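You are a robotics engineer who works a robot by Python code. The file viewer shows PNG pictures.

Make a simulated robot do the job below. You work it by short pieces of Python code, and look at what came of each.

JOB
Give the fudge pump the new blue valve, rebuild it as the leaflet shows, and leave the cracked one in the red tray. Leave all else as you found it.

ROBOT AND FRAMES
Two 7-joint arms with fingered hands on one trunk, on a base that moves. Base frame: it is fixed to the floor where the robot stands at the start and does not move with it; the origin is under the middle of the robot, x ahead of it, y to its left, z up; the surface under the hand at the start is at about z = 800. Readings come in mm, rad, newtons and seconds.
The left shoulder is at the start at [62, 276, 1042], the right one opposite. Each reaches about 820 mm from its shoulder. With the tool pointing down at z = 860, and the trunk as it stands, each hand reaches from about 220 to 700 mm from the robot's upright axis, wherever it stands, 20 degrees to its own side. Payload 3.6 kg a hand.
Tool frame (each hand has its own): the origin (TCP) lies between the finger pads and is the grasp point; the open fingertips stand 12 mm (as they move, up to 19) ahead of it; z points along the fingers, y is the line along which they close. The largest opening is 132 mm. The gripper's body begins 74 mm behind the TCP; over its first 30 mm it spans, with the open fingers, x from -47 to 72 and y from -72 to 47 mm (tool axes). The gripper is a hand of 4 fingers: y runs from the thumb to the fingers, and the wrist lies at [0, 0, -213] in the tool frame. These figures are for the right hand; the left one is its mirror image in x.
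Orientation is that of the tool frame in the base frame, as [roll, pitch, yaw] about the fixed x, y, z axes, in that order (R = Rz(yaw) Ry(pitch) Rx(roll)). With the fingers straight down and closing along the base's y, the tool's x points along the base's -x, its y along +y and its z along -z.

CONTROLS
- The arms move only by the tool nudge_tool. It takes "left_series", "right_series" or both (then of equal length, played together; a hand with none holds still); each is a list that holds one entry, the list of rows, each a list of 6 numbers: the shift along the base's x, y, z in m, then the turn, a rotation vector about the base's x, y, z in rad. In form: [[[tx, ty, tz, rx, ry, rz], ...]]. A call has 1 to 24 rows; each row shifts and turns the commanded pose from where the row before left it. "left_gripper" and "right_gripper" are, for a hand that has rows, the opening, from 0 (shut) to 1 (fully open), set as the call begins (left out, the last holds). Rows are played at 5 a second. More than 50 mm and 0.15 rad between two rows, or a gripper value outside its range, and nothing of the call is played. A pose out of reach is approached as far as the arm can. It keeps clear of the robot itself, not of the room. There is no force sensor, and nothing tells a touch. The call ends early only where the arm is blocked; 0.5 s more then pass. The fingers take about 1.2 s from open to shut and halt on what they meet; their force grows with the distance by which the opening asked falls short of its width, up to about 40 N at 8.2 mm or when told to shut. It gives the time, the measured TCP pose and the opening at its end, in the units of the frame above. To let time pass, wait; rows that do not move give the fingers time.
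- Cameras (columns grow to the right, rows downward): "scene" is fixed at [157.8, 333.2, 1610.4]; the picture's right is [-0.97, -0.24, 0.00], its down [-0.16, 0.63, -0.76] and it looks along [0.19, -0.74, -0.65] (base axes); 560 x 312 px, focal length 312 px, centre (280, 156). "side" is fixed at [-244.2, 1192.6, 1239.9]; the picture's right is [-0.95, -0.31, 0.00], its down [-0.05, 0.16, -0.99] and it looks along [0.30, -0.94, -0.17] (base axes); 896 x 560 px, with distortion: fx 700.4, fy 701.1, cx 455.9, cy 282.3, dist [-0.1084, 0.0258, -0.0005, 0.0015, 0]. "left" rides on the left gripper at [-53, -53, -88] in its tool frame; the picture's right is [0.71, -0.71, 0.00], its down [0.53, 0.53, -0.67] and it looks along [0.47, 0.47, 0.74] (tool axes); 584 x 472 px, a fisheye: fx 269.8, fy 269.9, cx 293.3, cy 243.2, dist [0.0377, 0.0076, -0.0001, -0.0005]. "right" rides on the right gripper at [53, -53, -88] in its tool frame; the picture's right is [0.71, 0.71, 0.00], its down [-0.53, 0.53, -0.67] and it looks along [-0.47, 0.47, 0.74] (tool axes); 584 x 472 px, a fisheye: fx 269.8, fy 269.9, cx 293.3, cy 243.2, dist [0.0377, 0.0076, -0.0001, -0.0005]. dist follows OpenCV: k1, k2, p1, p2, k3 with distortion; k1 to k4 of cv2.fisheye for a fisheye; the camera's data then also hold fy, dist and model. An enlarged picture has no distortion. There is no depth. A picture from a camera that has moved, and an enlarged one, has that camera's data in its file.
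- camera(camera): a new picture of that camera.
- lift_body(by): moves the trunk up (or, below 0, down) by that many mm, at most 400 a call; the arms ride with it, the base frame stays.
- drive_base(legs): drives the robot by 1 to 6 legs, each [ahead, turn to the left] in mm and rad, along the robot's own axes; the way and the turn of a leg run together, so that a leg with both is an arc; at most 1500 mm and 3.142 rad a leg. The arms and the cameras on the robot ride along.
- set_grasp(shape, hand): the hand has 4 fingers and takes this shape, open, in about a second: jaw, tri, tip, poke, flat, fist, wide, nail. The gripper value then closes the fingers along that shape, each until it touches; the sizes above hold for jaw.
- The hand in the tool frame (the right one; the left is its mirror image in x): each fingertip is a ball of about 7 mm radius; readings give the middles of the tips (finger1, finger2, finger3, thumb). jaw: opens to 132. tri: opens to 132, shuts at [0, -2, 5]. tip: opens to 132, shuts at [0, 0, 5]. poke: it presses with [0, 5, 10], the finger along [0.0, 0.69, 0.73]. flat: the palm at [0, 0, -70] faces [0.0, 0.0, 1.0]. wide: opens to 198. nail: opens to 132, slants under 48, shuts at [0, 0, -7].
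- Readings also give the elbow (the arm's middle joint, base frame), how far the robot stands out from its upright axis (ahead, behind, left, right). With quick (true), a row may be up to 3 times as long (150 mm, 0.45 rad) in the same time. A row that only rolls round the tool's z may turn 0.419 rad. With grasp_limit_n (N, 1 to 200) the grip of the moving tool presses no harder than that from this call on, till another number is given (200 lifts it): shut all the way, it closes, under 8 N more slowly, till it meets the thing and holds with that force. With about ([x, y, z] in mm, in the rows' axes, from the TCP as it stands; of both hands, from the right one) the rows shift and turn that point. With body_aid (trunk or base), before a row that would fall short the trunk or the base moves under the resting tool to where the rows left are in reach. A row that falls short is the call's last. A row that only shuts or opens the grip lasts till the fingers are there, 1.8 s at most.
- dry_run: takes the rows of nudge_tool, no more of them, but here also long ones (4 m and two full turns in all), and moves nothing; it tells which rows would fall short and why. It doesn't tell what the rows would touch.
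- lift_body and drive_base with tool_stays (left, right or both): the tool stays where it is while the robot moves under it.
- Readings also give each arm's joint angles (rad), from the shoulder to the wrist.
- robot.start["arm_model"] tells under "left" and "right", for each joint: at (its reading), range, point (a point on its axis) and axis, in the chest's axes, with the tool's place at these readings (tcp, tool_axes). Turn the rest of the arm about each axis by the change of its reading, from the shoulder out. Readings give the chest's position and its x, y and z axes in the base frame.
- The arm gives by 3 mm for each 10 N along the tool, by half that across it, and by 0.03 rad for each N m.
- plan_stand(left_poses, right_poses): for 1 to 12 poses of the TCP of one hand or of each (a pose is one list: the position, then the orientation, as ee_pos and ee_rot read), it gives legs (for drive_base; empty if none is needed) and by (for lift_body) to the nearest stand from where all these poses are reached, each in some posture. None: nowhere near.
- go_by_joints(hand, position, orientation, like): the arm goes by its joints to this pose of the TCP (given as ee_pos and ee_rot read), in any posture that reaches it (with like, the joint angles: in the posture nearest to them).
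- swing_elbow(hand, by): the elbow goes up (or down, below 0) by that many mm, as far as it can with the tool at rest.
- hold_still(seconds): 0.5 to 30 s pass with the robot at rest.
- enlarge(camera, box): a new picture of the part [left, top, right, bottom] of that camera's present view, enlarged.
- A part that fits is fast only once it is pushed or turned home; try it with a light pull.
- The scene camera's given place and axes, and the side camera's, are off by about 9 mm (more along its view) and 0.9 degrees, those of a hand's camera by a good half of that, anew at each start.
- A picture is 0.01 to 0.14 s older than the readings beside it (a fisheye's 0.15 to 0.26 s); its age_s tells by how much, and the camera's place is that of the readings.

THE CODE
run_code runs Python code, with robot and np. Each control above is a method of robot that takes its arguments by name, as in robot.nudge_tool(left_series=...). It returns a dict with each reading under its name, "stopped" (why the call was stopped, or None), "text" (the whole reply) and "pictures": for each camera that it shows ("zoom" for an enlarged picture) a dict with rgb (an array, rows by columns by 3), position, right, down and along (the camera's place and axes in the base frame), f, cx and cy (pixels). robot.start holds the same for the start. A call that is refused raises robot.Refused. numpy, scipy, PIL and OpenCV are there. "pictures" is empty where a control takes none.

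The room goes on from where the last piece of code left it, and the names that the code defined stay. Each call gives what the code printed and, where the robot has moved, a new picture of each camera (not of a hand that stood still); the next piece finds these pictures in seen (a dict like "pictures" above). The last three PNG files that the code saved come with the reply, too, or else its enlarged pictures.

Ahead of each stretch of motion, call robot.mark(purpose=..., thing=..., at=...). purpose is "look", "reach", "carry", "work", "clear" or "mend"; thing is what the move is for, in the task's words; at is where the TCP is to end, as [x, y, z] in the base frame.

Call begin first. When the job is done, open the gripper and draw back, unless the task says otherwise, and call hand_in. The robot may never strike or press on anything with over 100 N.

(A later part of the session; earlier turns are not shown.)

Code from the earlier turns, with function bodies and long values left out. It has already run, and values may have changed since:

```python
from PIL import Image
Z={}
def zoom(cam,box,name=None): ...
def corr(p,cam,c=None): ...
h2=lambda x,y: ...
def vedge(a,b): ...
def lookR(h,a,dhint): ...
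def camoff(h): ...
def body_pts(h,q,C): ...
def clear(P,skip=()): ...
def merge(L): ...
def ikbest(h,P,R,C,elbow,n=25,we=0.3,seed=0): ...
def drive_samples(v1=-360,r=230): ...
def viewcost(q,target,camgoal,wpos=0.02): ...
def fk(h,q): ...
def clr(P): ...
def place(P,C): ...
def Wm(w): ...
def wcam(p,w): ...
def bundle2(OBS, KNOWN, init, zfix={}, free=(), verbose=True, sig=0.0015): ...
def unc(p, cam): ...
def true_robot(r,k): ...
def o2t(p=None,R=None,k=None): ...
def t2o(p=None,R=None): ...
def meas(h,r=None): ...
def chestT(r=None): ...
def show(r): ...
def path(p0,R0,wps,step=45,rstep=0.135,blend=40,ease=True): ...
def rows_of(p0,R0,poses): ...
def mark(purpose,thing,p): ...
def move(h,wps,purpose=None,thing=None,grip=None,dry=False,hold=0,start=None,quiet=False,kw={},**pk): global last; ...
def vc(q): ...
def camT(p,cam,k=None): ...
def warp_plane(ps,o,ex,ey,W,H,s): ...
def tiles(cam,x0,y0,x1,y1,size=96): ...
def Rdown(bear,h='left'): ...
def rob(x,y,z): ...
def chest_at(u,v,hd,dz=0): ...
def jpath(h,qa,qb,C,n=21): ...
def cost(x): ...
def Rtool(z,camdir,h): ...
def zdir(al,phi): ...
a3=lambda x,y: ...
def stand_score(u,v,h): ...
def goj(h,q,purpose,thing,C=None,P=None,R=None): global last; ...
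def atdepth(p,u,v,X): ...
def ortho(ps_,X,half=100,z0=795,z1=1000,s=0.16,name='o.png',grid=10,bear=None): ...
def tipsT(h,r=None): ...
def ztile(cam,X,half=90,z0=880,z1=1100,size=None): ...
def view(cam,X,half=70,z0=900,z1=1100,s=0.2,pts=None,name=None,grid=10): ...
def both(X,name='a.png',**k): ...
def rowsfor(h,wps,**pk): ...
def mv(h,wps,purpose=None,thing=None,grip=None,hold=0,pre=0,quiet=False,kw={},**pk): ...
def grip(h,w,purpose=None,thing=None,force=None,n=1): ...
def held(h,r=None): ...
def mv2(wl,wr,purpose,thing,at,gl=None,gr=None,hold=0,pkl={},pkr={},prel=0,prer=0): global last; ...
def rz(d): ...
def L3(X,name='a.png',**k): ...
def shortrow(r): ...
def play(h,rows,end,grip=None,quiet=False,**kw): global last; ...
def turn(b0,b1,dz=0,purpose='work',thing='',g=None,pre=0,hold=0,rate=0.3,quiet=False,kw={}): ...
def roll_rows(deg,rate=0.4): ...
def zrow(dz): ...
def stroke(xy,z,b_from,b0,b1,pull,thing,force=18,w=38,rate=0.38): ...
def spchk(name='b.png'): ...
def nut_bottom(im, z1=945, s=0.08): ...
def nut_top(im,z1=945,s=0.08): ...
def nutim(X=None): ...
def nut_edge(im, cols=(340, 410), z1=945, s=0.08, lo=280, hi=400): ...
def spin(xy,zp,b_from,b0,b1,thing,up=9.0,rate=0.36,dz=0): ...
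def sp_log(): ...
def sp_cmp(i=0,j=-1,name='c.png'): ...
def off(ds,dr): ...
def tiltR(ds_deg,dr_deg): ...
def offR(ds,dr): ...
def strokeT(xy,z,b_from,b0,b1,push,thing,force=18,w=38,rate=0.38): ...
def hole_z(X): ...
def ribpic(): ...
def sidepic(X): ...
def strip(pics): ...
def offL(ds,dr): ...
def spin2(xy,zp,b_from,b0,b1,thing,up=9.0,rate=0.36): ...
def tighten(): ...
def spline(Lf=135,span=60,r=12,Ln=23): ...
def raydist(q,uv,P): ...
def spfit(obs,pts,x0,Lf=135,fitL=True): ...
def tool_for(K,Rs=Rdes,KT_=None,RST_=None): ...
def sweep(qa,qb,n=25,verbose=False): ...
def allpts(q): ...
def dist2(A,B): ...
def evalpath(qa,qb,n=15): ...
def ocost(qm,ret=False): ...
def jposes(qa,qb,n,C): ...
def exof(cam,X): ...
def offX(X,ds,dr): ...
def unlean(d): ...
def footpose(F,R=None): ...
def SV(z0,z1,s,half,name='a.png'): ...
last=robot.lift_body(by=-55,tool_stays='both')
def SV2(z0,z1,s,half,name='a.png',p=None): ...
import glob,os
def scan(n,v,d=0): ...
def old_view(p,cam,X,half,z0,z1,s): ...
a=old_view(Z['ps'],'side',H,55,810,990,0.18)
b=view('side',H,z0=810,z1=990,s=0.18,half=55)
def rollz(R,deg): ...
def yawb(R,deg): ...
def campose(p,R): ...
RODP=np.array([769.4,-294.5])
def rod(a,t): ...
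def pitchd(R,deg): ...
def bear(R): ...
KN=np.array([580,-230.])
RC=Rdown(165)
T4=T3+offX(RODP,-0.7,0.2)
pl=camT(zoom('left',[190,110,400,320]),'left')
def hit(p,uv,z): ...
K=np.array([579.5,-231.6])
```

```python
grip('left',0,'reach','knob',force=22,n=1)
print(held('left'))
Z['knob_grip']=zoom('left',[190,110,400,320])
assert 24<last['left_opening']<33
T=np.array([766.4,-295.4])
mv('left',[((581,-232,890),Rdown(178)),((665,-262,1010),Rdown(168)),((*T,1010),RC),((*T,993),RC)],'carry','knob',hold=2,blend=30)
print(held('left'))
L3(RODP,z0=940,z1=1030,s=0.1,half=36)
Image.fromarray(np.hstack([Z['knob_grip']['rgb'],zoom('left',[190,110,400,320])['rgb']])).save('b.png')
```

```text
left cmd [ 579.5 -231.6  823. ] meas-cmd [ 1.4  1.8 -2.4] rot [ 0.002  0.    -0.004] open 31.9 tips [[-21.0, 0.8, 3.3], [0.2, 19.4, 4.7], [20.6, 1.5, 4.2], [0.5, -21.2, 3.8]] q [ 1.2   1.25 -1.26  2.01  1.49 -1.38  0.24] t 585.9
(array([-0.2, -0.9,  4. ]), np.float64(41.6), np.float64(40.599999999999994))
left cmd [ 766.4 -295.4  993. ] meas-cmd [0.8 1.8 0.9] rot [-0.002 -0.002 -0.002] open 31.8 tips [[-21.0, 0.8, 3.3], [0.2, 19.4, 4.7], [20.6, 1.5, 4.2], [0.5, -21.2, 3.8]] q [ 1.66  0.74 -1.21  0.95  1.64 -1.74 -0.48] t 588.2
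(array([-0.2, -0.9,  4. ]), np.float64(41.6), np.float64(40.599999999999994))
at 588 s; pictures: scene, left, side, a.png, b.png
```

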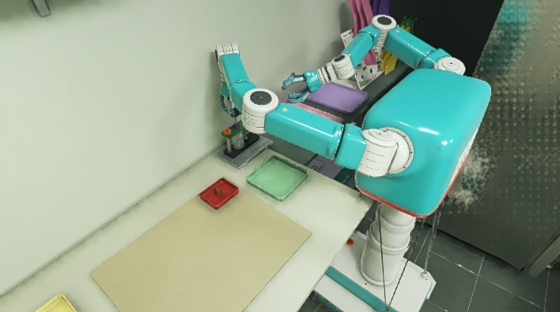

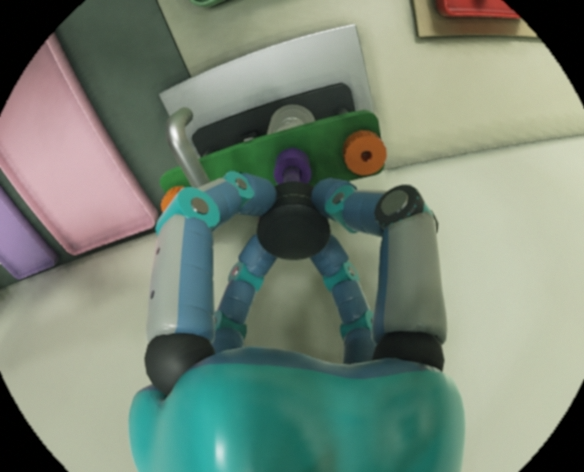

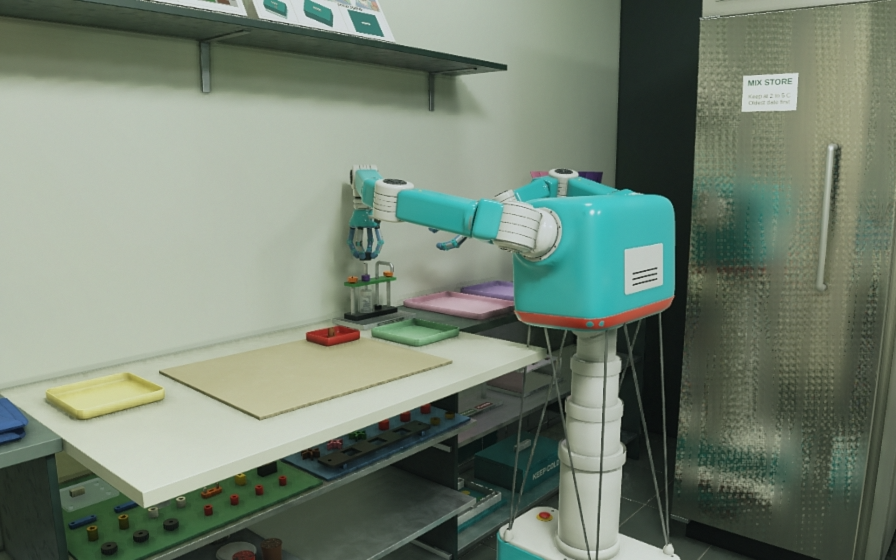

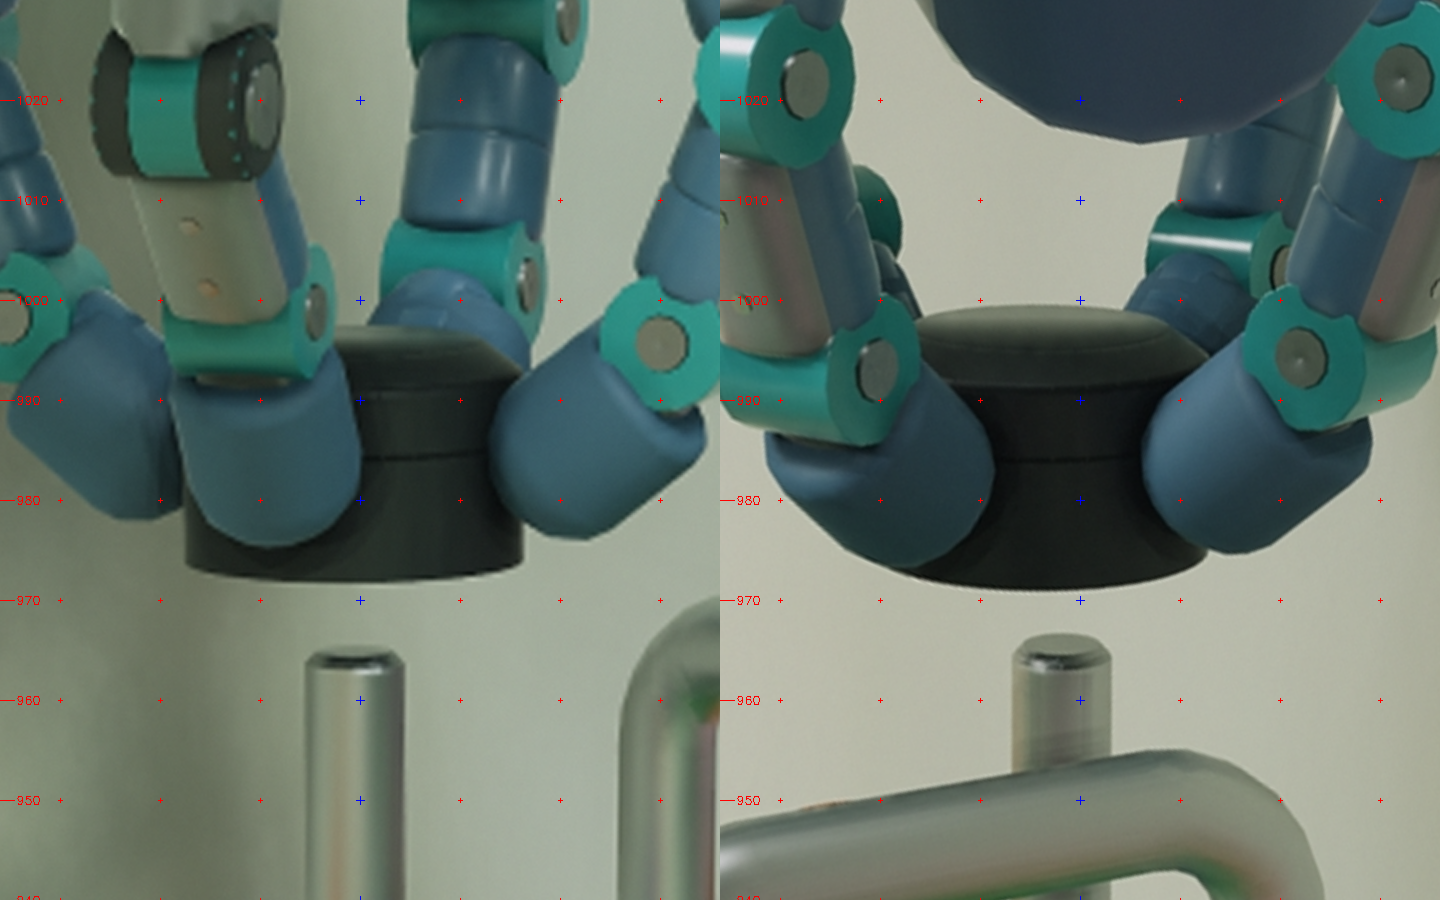

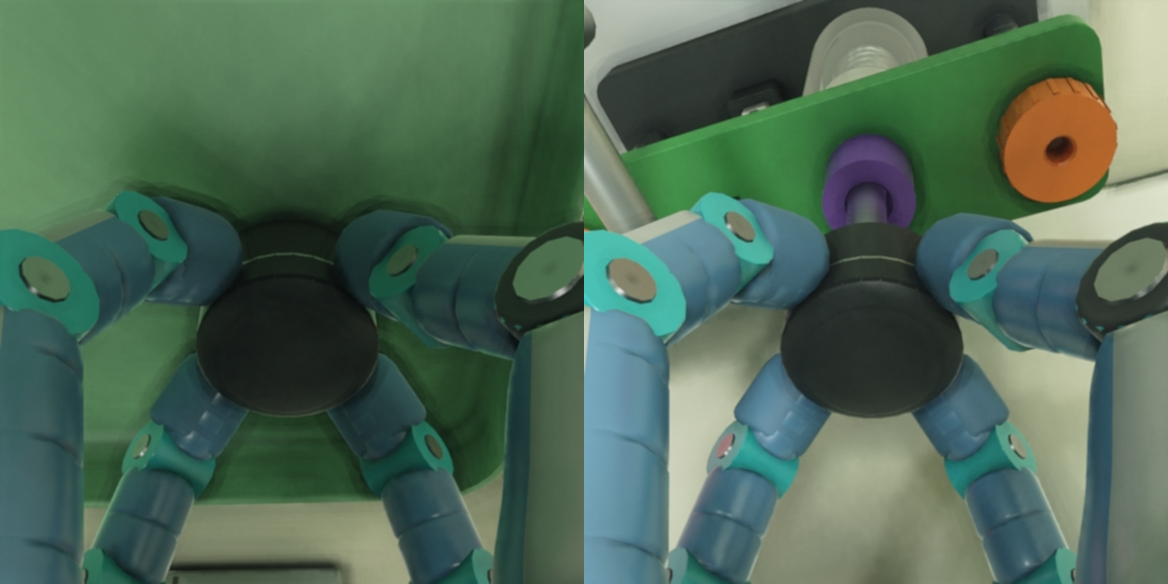

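```python
d=offX(RODP,0.05,2.3); print(d)
T2=T+0.75*d
mv('left',[((*T2,987.5),RC)],'carry','knob',hold=2)
L3(RODP,z0=940,z1=1030,s=0.1,half=36)
```

```text
[ 1.789 -1.61 ]
left cmd [ 767.7 -296.6  987.5] meas-cmd [-0.5  2.3  1.1] rot [-0.003 -0.003 -0.   ] open 31.8 tips [[-21.0, 0.8, 3.3], [0.2, 19.4, 4.7], [20.6, 1.5, 4.2], [0.5, -21.2, 3.8]] q [ 1.65  0.73 -1.21  0.95  1.63 -1.73 -0.48] t 588.9
at 589 s; pictures: scene, left, side, a.png
```

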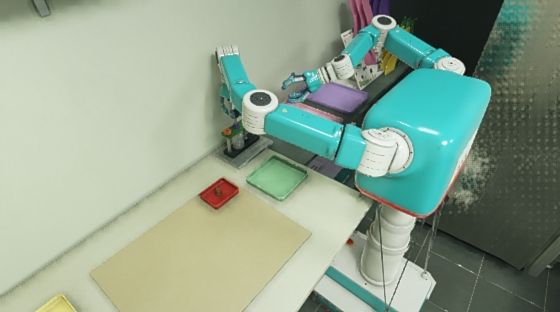

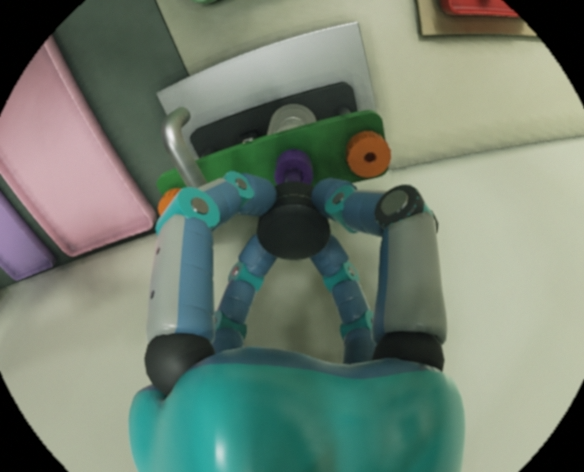

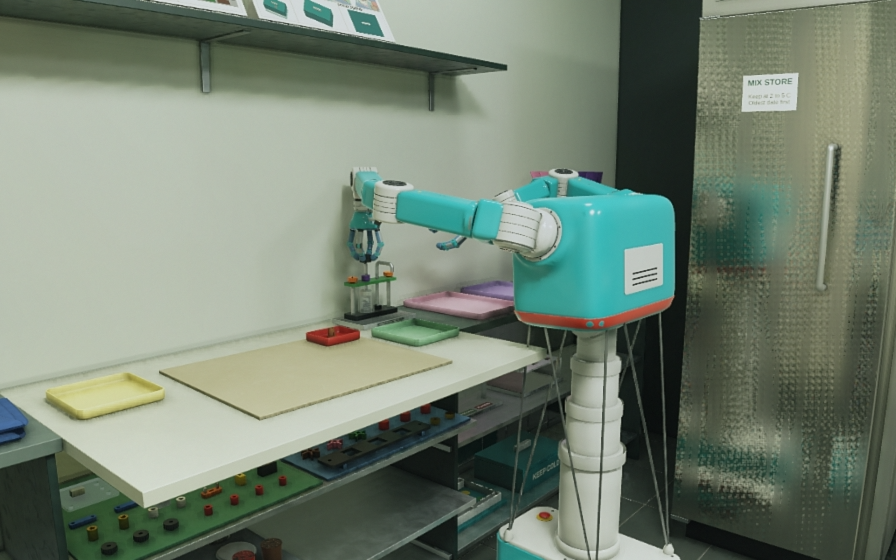

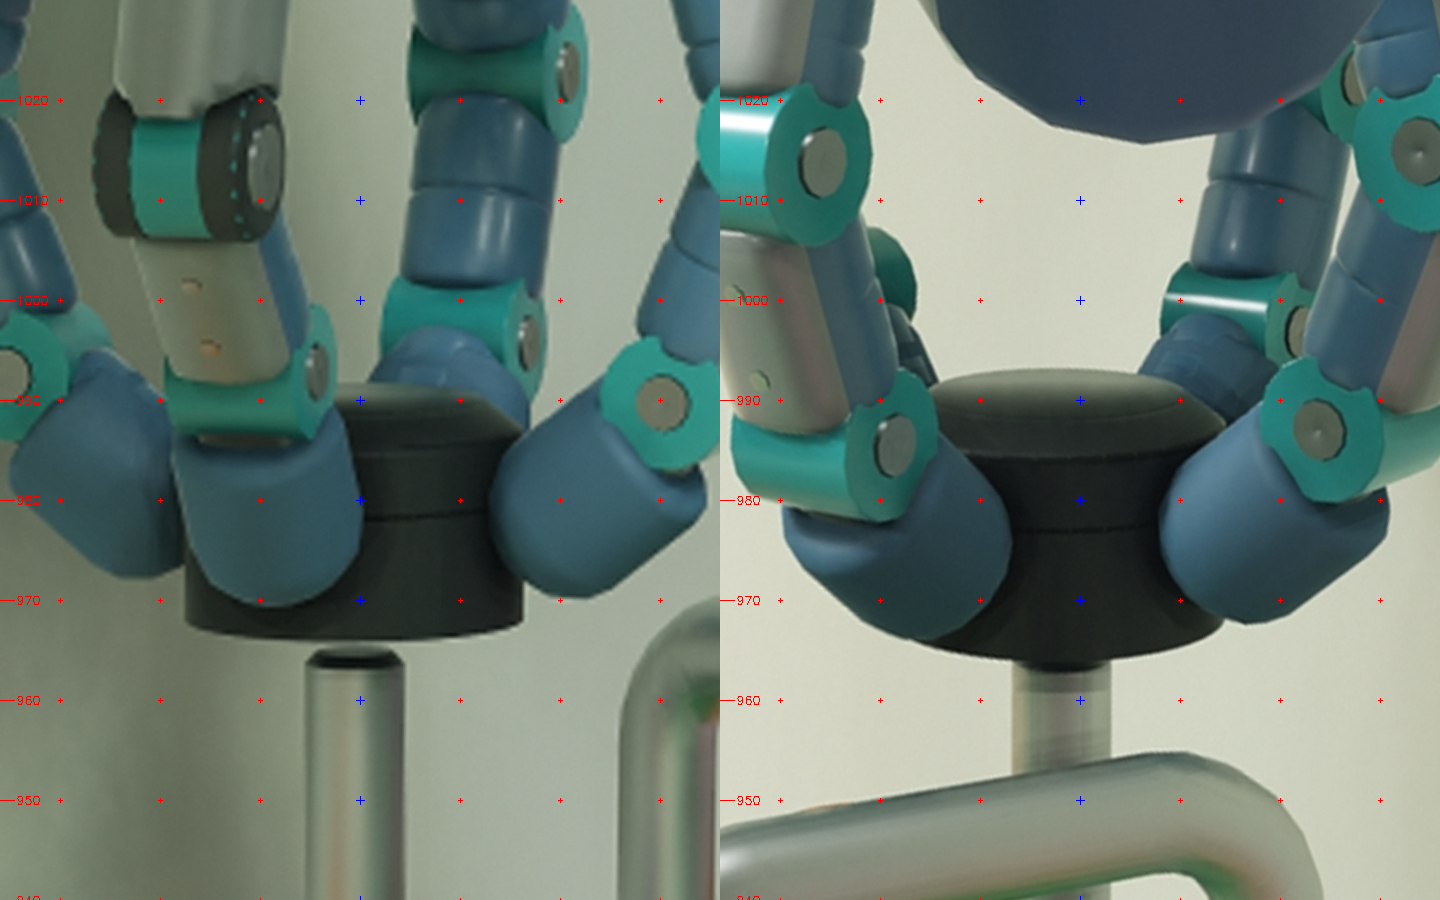

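```python
def PV(): return view('side',RODP,z0=820,z1=1010,s=0.2,half=36)
PVS=[PV()]
T3=T2+offX(RODP,0.0,0.6)
mv('left',[((*T3,984),RC),((*T3,973.5),RC)],'work','knob',hold=2,step=4,blend=0)
print(held('left'))
PVS.append(PV())
ref=old_view(Z['ps'],'side',RODP,36,820,1010,0.2)
Image.fromarray(np.hstack([ref]+PVS)).save('a.png')
Image.fromarray(zoom('left',[190,110,400,320])['rgb']).save('b.png')
```

```text
left cmd [ 768.2 -297.   973.5] meas-cmd [0.5 2.1 0.3] rot [-0.002 -0.005 -0.   ] open 31.8 tips [[-21.0, 0.8, 3.3], [0.2, 19.4, 4.7], [20.6, 1.5, 4.2], [0.5, -21.2, 3.8]] q [ 1.63  0.73 -1.21  0.96  1.62 -1.71 -0.47] t 590.4
(array([-0.2, -0.9,  4. ]), np.float64(41.6), np.float64(40.599999999999994))
at 590 s; pictures: scene, left, side, a.png, b.png
```

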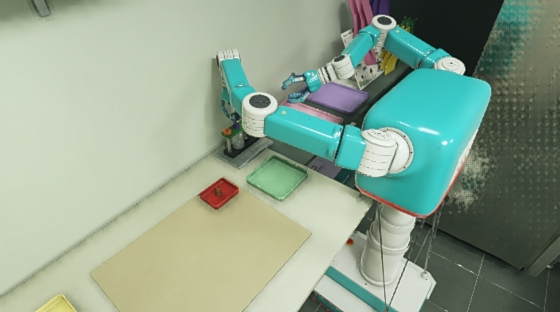

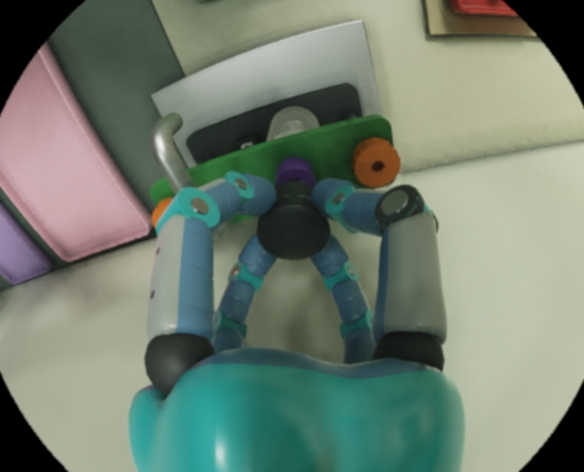

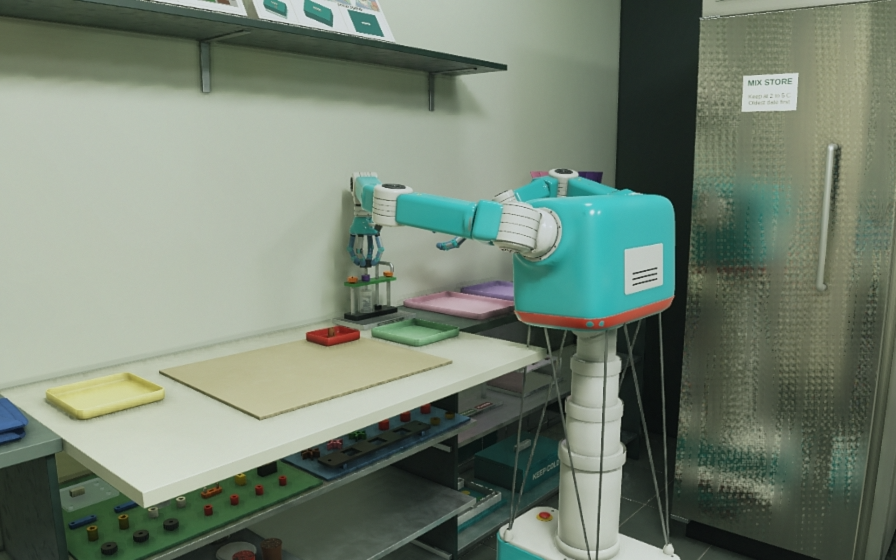

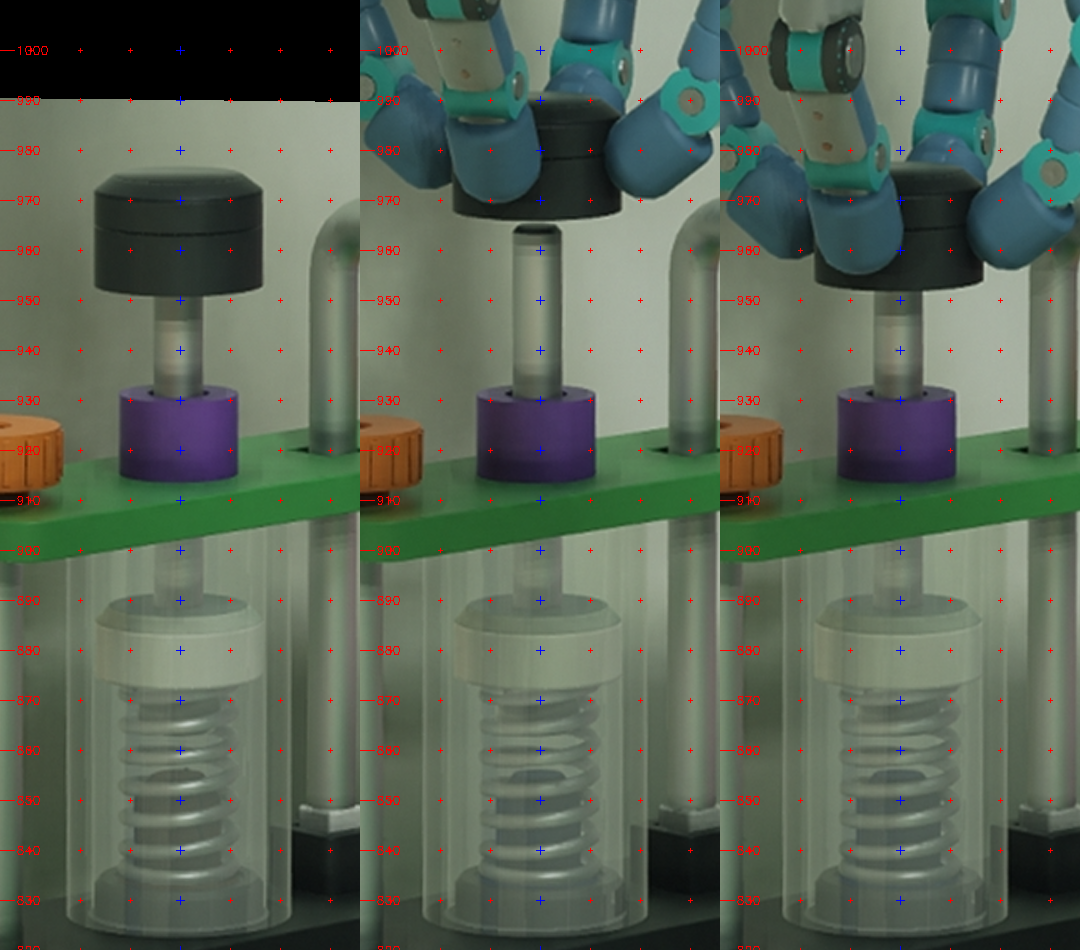

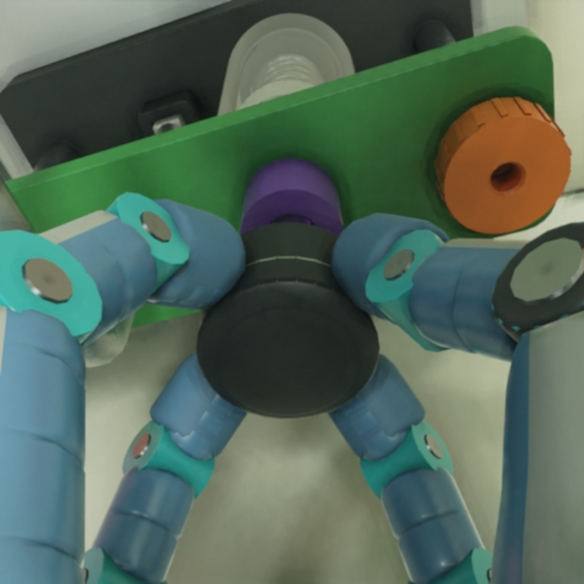

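```python
mv('left',[((*T3,966),RC)],'work','knob',hold=3,step=2.5,blend=0)
print(held('left'))
PVS.append(PV())
Image.fromarray(np.hstack([ref]+PVS[1:])).save('a.png')
Image.fromarray(zoom('left',[190,110,400,320])['rgb']).save('b.png')
```

```text
left cmd [ 768.2 -297.   966. ] meas-cmd [ 0.2 -0.   2.6] rot [-0.003 -0.003 -0.001] open 32.0 tips [[-19.4, 0.0, 3.8], [-0.1, 18.6, 3.7], [18.3, 0.3, 4.1], [0.3, -19.1, 2.7]] q [ 1.62  0.73 -1.21  0.96  1.62 -1.7  -0.47] t 591.9
(array([-0.55 , -0.25 ,  3.575]), np.float64(37.7), np.float64(37.7))
at 592 s; pictures: scene, left, side, a.png, b.png
```

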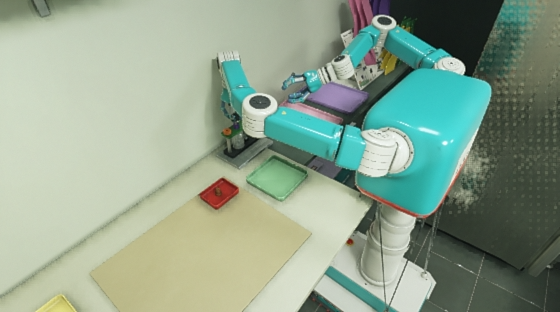

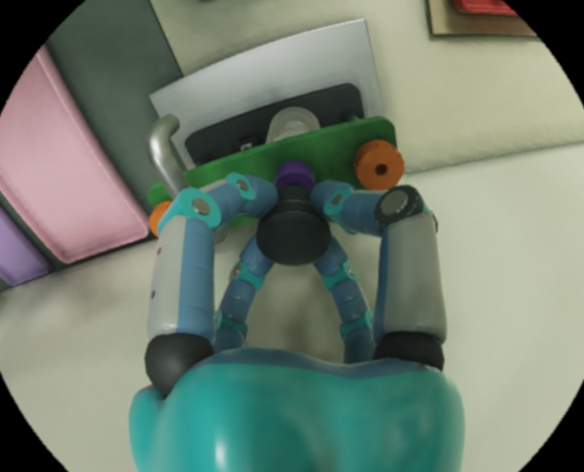

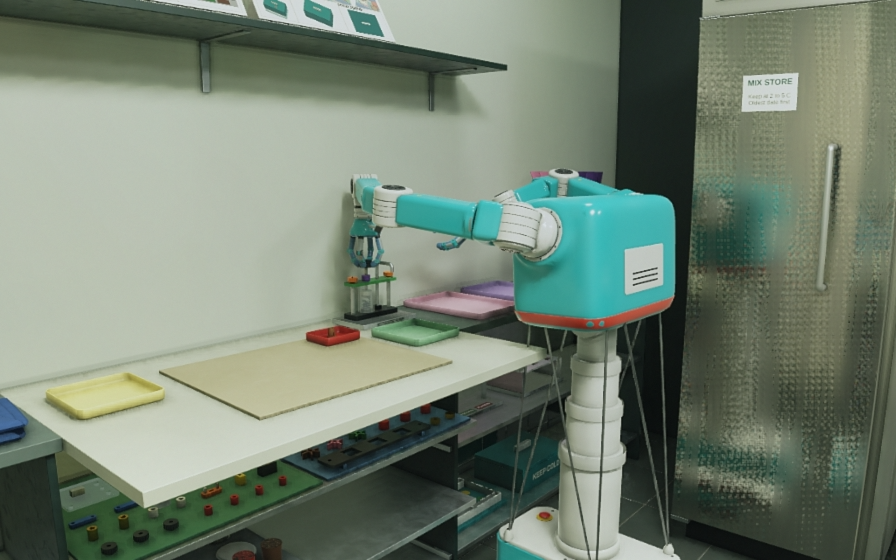

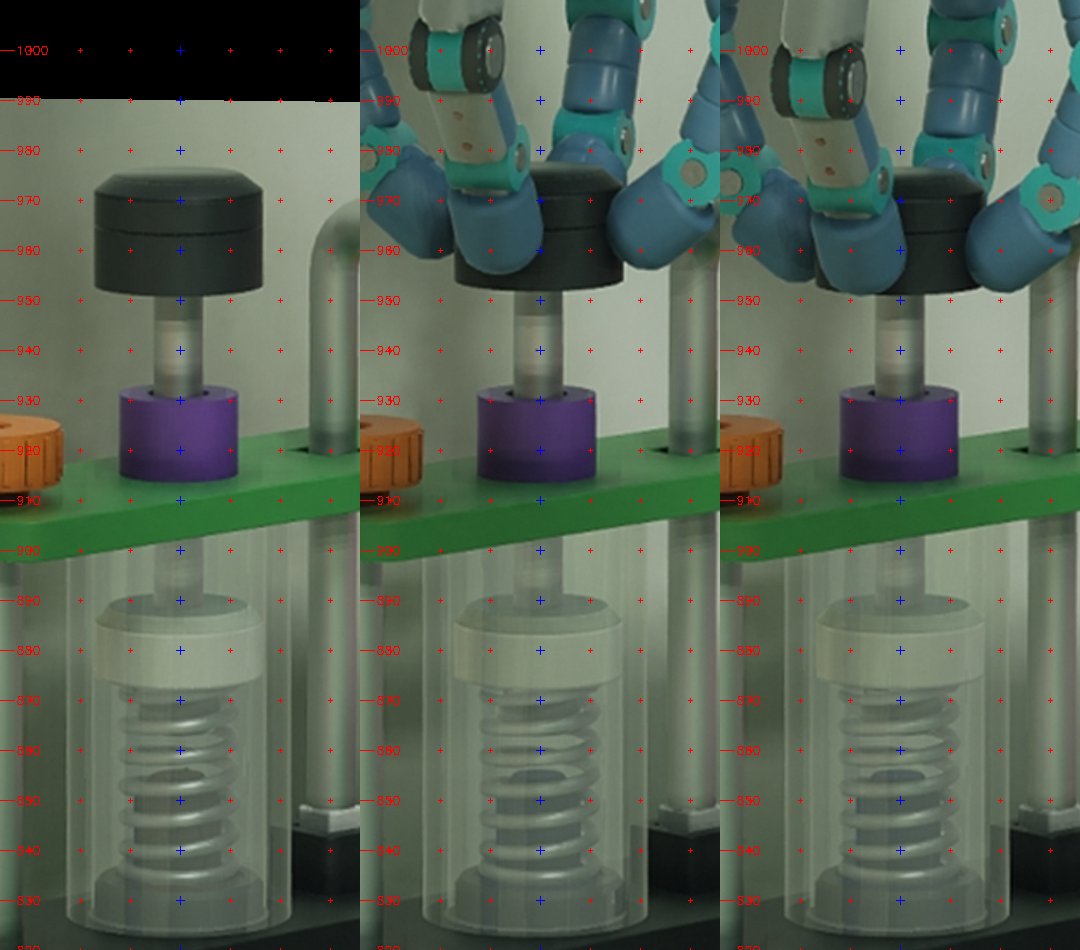

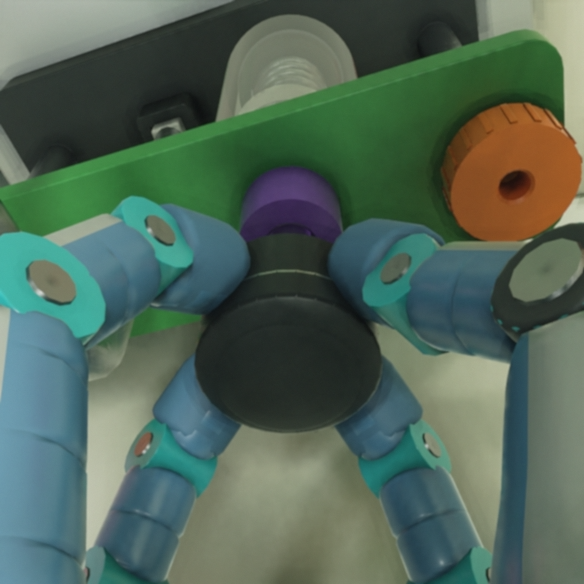

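```python
mv('left',[((*T3,975),RC)],'work','knob',hold=3,step=4.5,blend=0)
print(held('left'))
PVS.append(PV())
Image.fromarray(np.hstack([ref]+PVS[2:])).save('a.png')
Image.fromarray(zoom('left',[190,110,400,320])['rgb']).save('b.png')
```

```text
left cmd [ 768.2 -297.   975. ] meas-cmd [-0.1  0.9  0.3] rot [-0.003 -0.003 -0.001] open 32.0 tips [[-19.4, 0.0, 3.8], [-0.1, 18.6, 3.7], [18.3, 0.3, 4.1], [0.3, -19.1, 2.7]] q [ 1.63  0.73 -1.2   0.96  1.62 -1.71 -0.47] t 593.3
(array([-0.55 , -0.25 ,  3.575]), np.float64(37.7), np.float64(37.7))
at 593 s; pictures: scene, left, side, a.png, b.png
```

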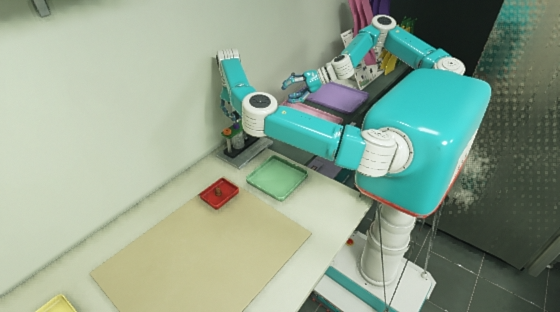

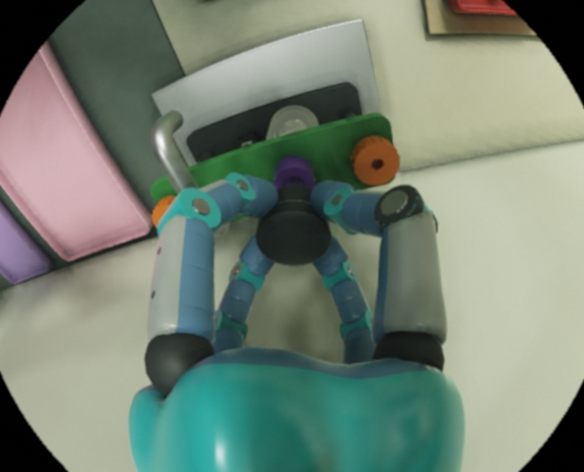

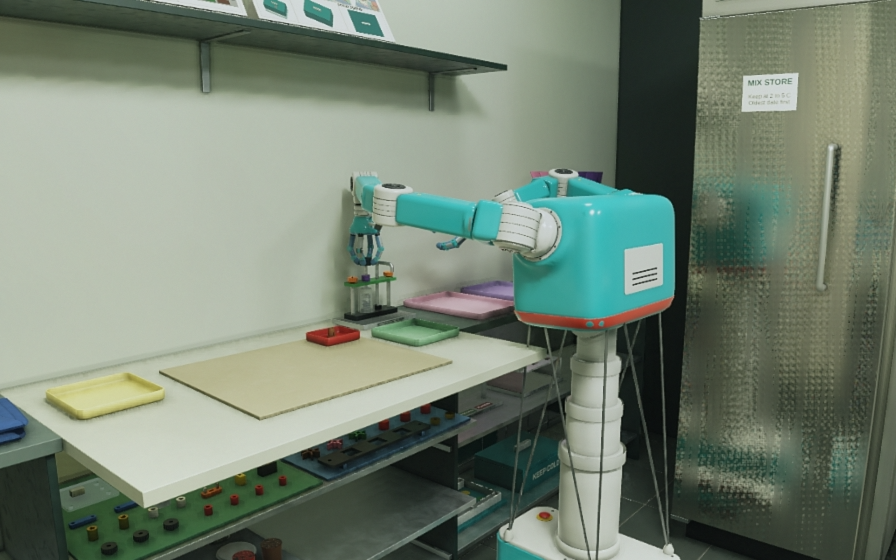

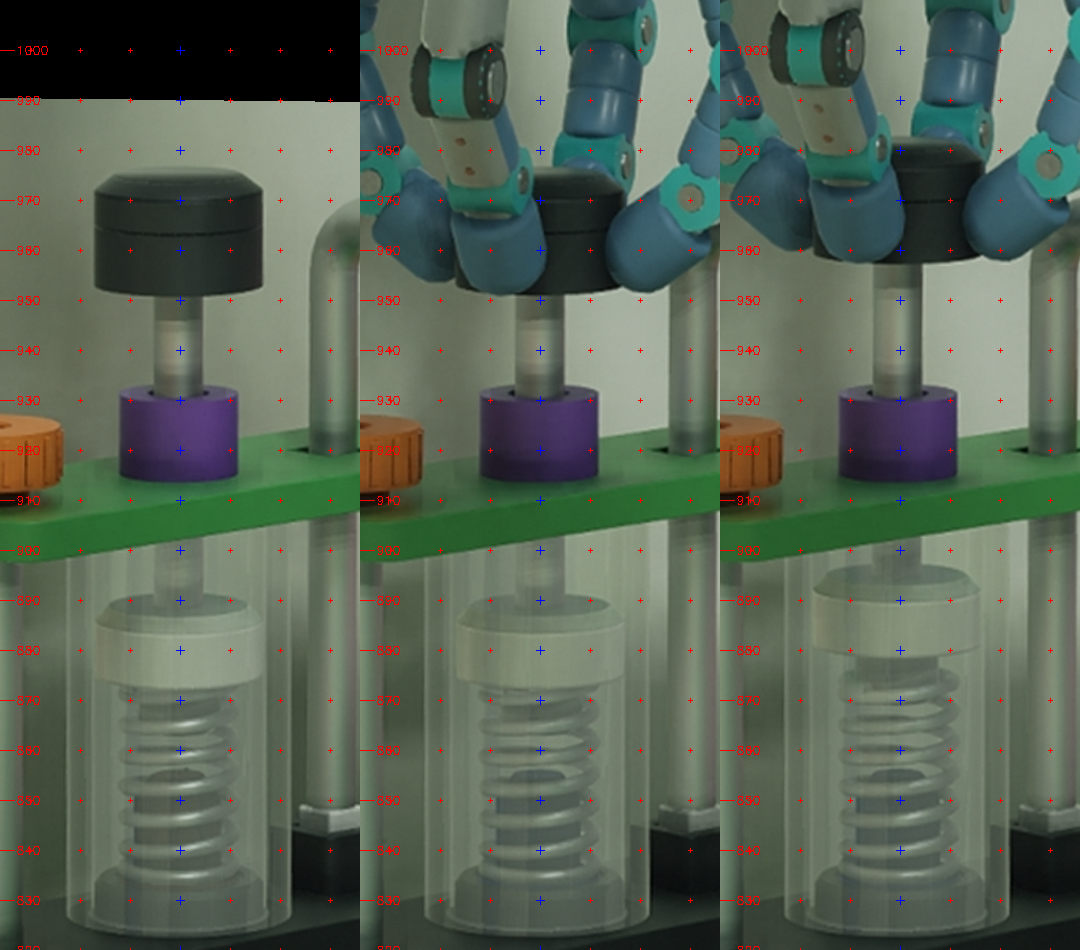

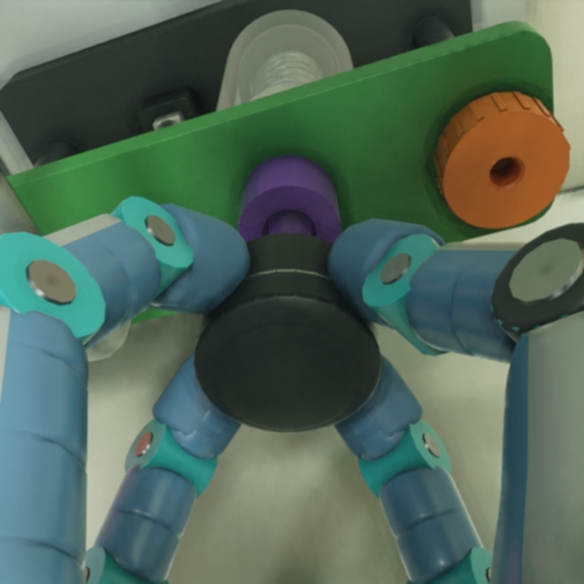

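```python
mv('left',[((*T3,967),RC)],'work','knob',hold=1,step=4,blend=0)
PVS.append(PV())
mv('left',[((*T3,968.5),RC)],'clear','knob',grip=46,hold=3)
PVS.append(PV())
print(held('left'))
Image.fromarray(np.hstack([ref]+PVS[-2:])).save('a.png')
Image.fromarray(zoom('left',[130,110,400,380])['rgb']).save('b.png')
```

```text
left cmd [ 768.2 -297.   967. ] meas-cmd [ 1.  -0.5  1.5] rot [-0.003 -0.003 -0.001] open 32.0 tips [[-19.4, 0.0, 3.8], [-0.1, 18.6, 3.7], [18.3, 0.3, 4.1], [0.3, -19.1, 2.7]] q [ 1.62  0.73 -1.2   0.96  1.61 -1.7  -0.46] t 594.1
left cmd [ 768.2 -297.   968.5] meas-cmd [ 0.8  0.8 -0.3] rot [-0.004 -0.001 -0.001] open 46.6 tips [[-28.6, -0.1, 5.1], [0.6, 29.1, 5.3], [30.6, -0.5, 4.8], [-0.4, -28.5, 4.9]] q [ 1.62  0.72 -1.2   0.96  1.61 -1.7  -0.47] t 595.4
(array([1.   , 0.3  , 5.025]), np.float64(59.2), np.float64(57.6))
at 595 s; pictures: scene, left, side, a.png, b.png
```

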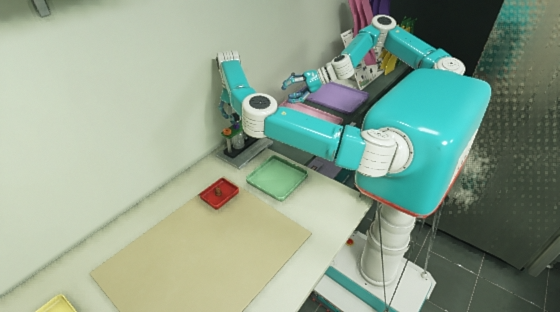

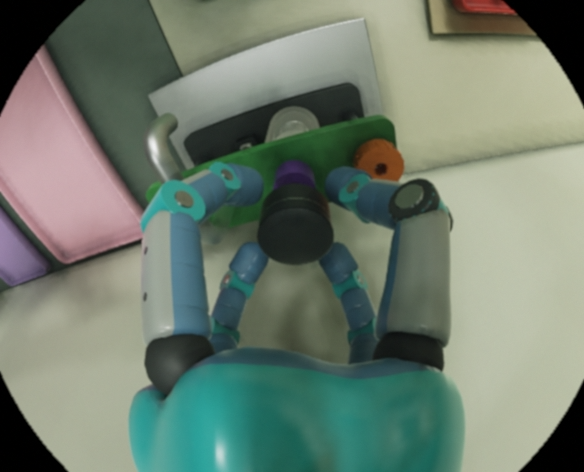

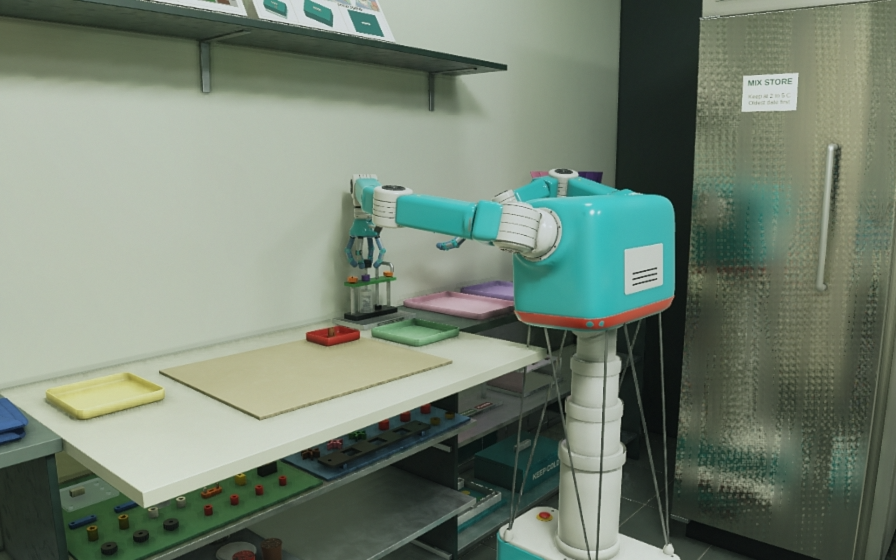

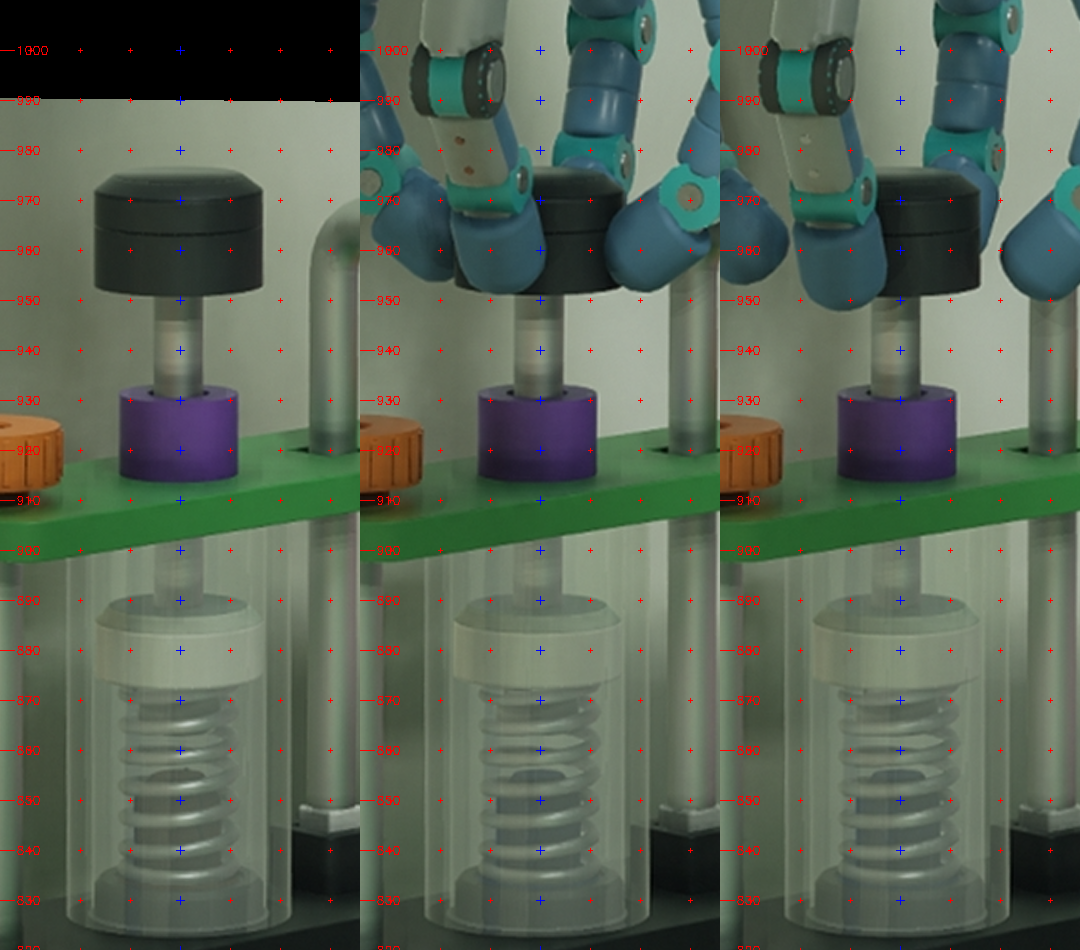

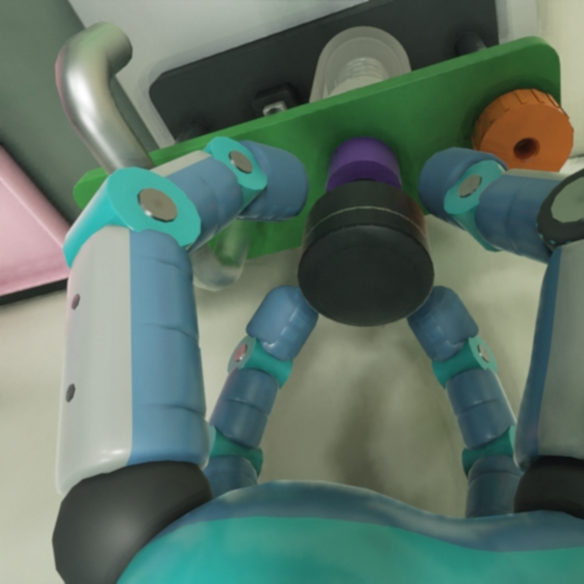

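```python
mv('left',[((*T3,1005),RC),((735,-275,1030),RC)],'clear','knob',blend=24,step=35)
mv('left',[((600,-130,1040),RC)],'clear','knob',grip=110,hold=2)
show(last)
a=old_view(Z['ps'],'side',RODP+[0,-20],85,800,990,0.24); b=view('side',RODP+[0,-20],z0=800,z1=990,s=0.24,half=85)
Image.fromarray(np.hstack([a,b])).save('a.png')
Image.fromarray(np.hstack([zoom('right',[260,20,460,220])['rgb'],zoom('left',[110,120,400,410])['rgb']])).save('b.png')
s0=robot.start['pictures']; 
Image.fromarray(np.vstack([s0['side']['rgb'][150:520,0:700],robot.camera(camera='side')['pictures']['side']['rgb'][150:520,0:700]])).resize((1225,1295),Image.LANCZOS).save('c.png')
```

```text
left cmd [ 735. -275. 1030.] meas-cmd [ 1.1  2.2 -1.8] rot [-0.003 -0.003 -0.001] open 47.3 tips [[-30.2, -0.1, 5.1], [0.1, 29.2, 4.3], [30.6, -0.5, 4.8], [-0.1, -29.6, 4.7]] q [ 1.69  0.88 -1.19  1.14  1.7  -1.8  -0.4 ] t 596.6
left cmd [ 600. -130. 1040.] meas-cmd [ 3.6  1.6 -1. ] rot [-0.003 -0.003 -0.003] open 106.8 tips [[-61.7, -0.1, 5.0], [-0.4, 61.8, 5.1], [61.7, 0.0, 5.2], [0.4, -61.5, 5.2]] q [ 1.5   1.5  -1.07  1.74  1.85 -1.79 -0.42] t 598.4
left TCP [ 603.6 -128.4 1039. ] z [ 0.003 -0.003 -1.   ] open 106.8 q [1.501, 1.499, -1.07, 1.735, 1.852, -1.789, -0.417] elbow [ 360.   15. 1181.]
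right TCP [ 653.3 -471.1 1035.4] z [ 0.683  0.59  -0.431] open 58.0 q [1.768, 0.705, -1.44, 2.046, 0.585, -0.939, -0.654] elbow [ 505. -883. 1179.]
Traceback (most recent call last):
  File "code216", line 3, in <module>
    show(last)
    ~~~~^^^^^^
  File "code22", line 21, in show
    print('robot',true_robot(r,STAND),'chest z',r['chest position'][2],'t',r['time'],'stopped',r['stopped'])
                  ~~~~~~~~~~^^^^^^^^^
  File "code21", line 9, in true_robot
    R,t=Wm(WS[k]); x,y,h=r['robot x, y, heading']; return T(R@np.array([x,y,0])+t)[:2],np.degrees(h+WS[k][2]-TH)
                                                          ~^^^^^^^^^^^^^^^^^^^^^^^
TypeError: 'numpy.ndarray' object is not callable
at 598 s; pictures: scene, left, side
```

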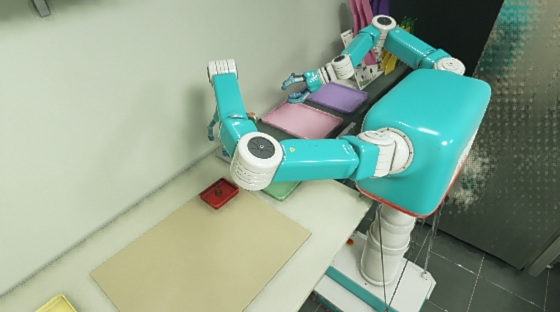

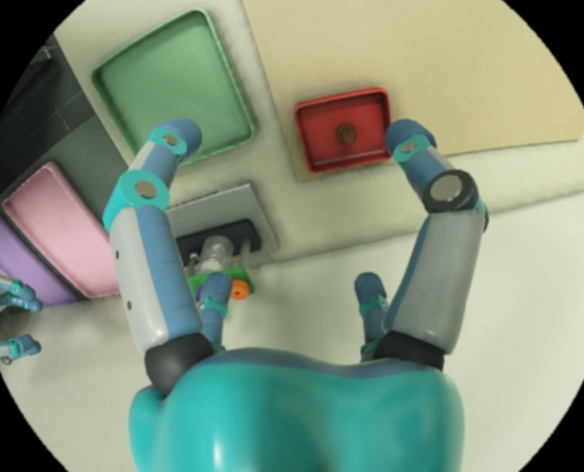

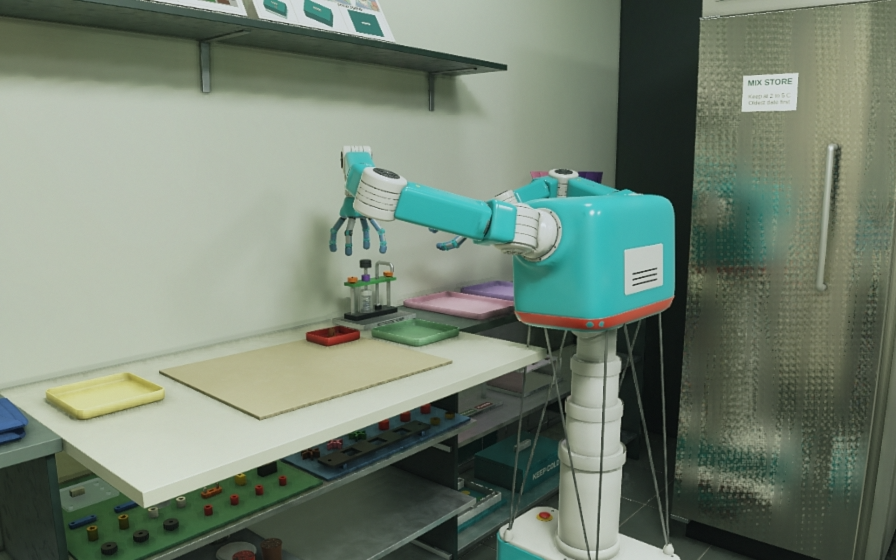

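```python
a=old_view(Z['ps'],'side',RODP+[0,-20],85,800,990,0.24); b=view('side',RODP+[0,-20],z0=800,z1=990,s=0.24,half=85)
Image.fromarray(np.hstack([a,b])).save('a.png')
Image.fromarray(np.hstack([zoom('right',[260,20,460,220])['rgb'],zoom('left',[280,70,410,200])['rgb']])).save('b.png')
s0=robot.start['pictures']
Image.fromarray(np.vstack([s0['side']['rgb'][200:520,0:700],robot.camera(camera='side')['pictures']['side']['rgb'][200:520,0:700]])).resize((1225,1120),Image.LANCZOS).save('c.png')
print(os.path.abspath('leaf1.png'))
```

```text
/workdir/runs/start0/leaf1.png
at 598 s; pictures: a.png, b.png, c.png
```

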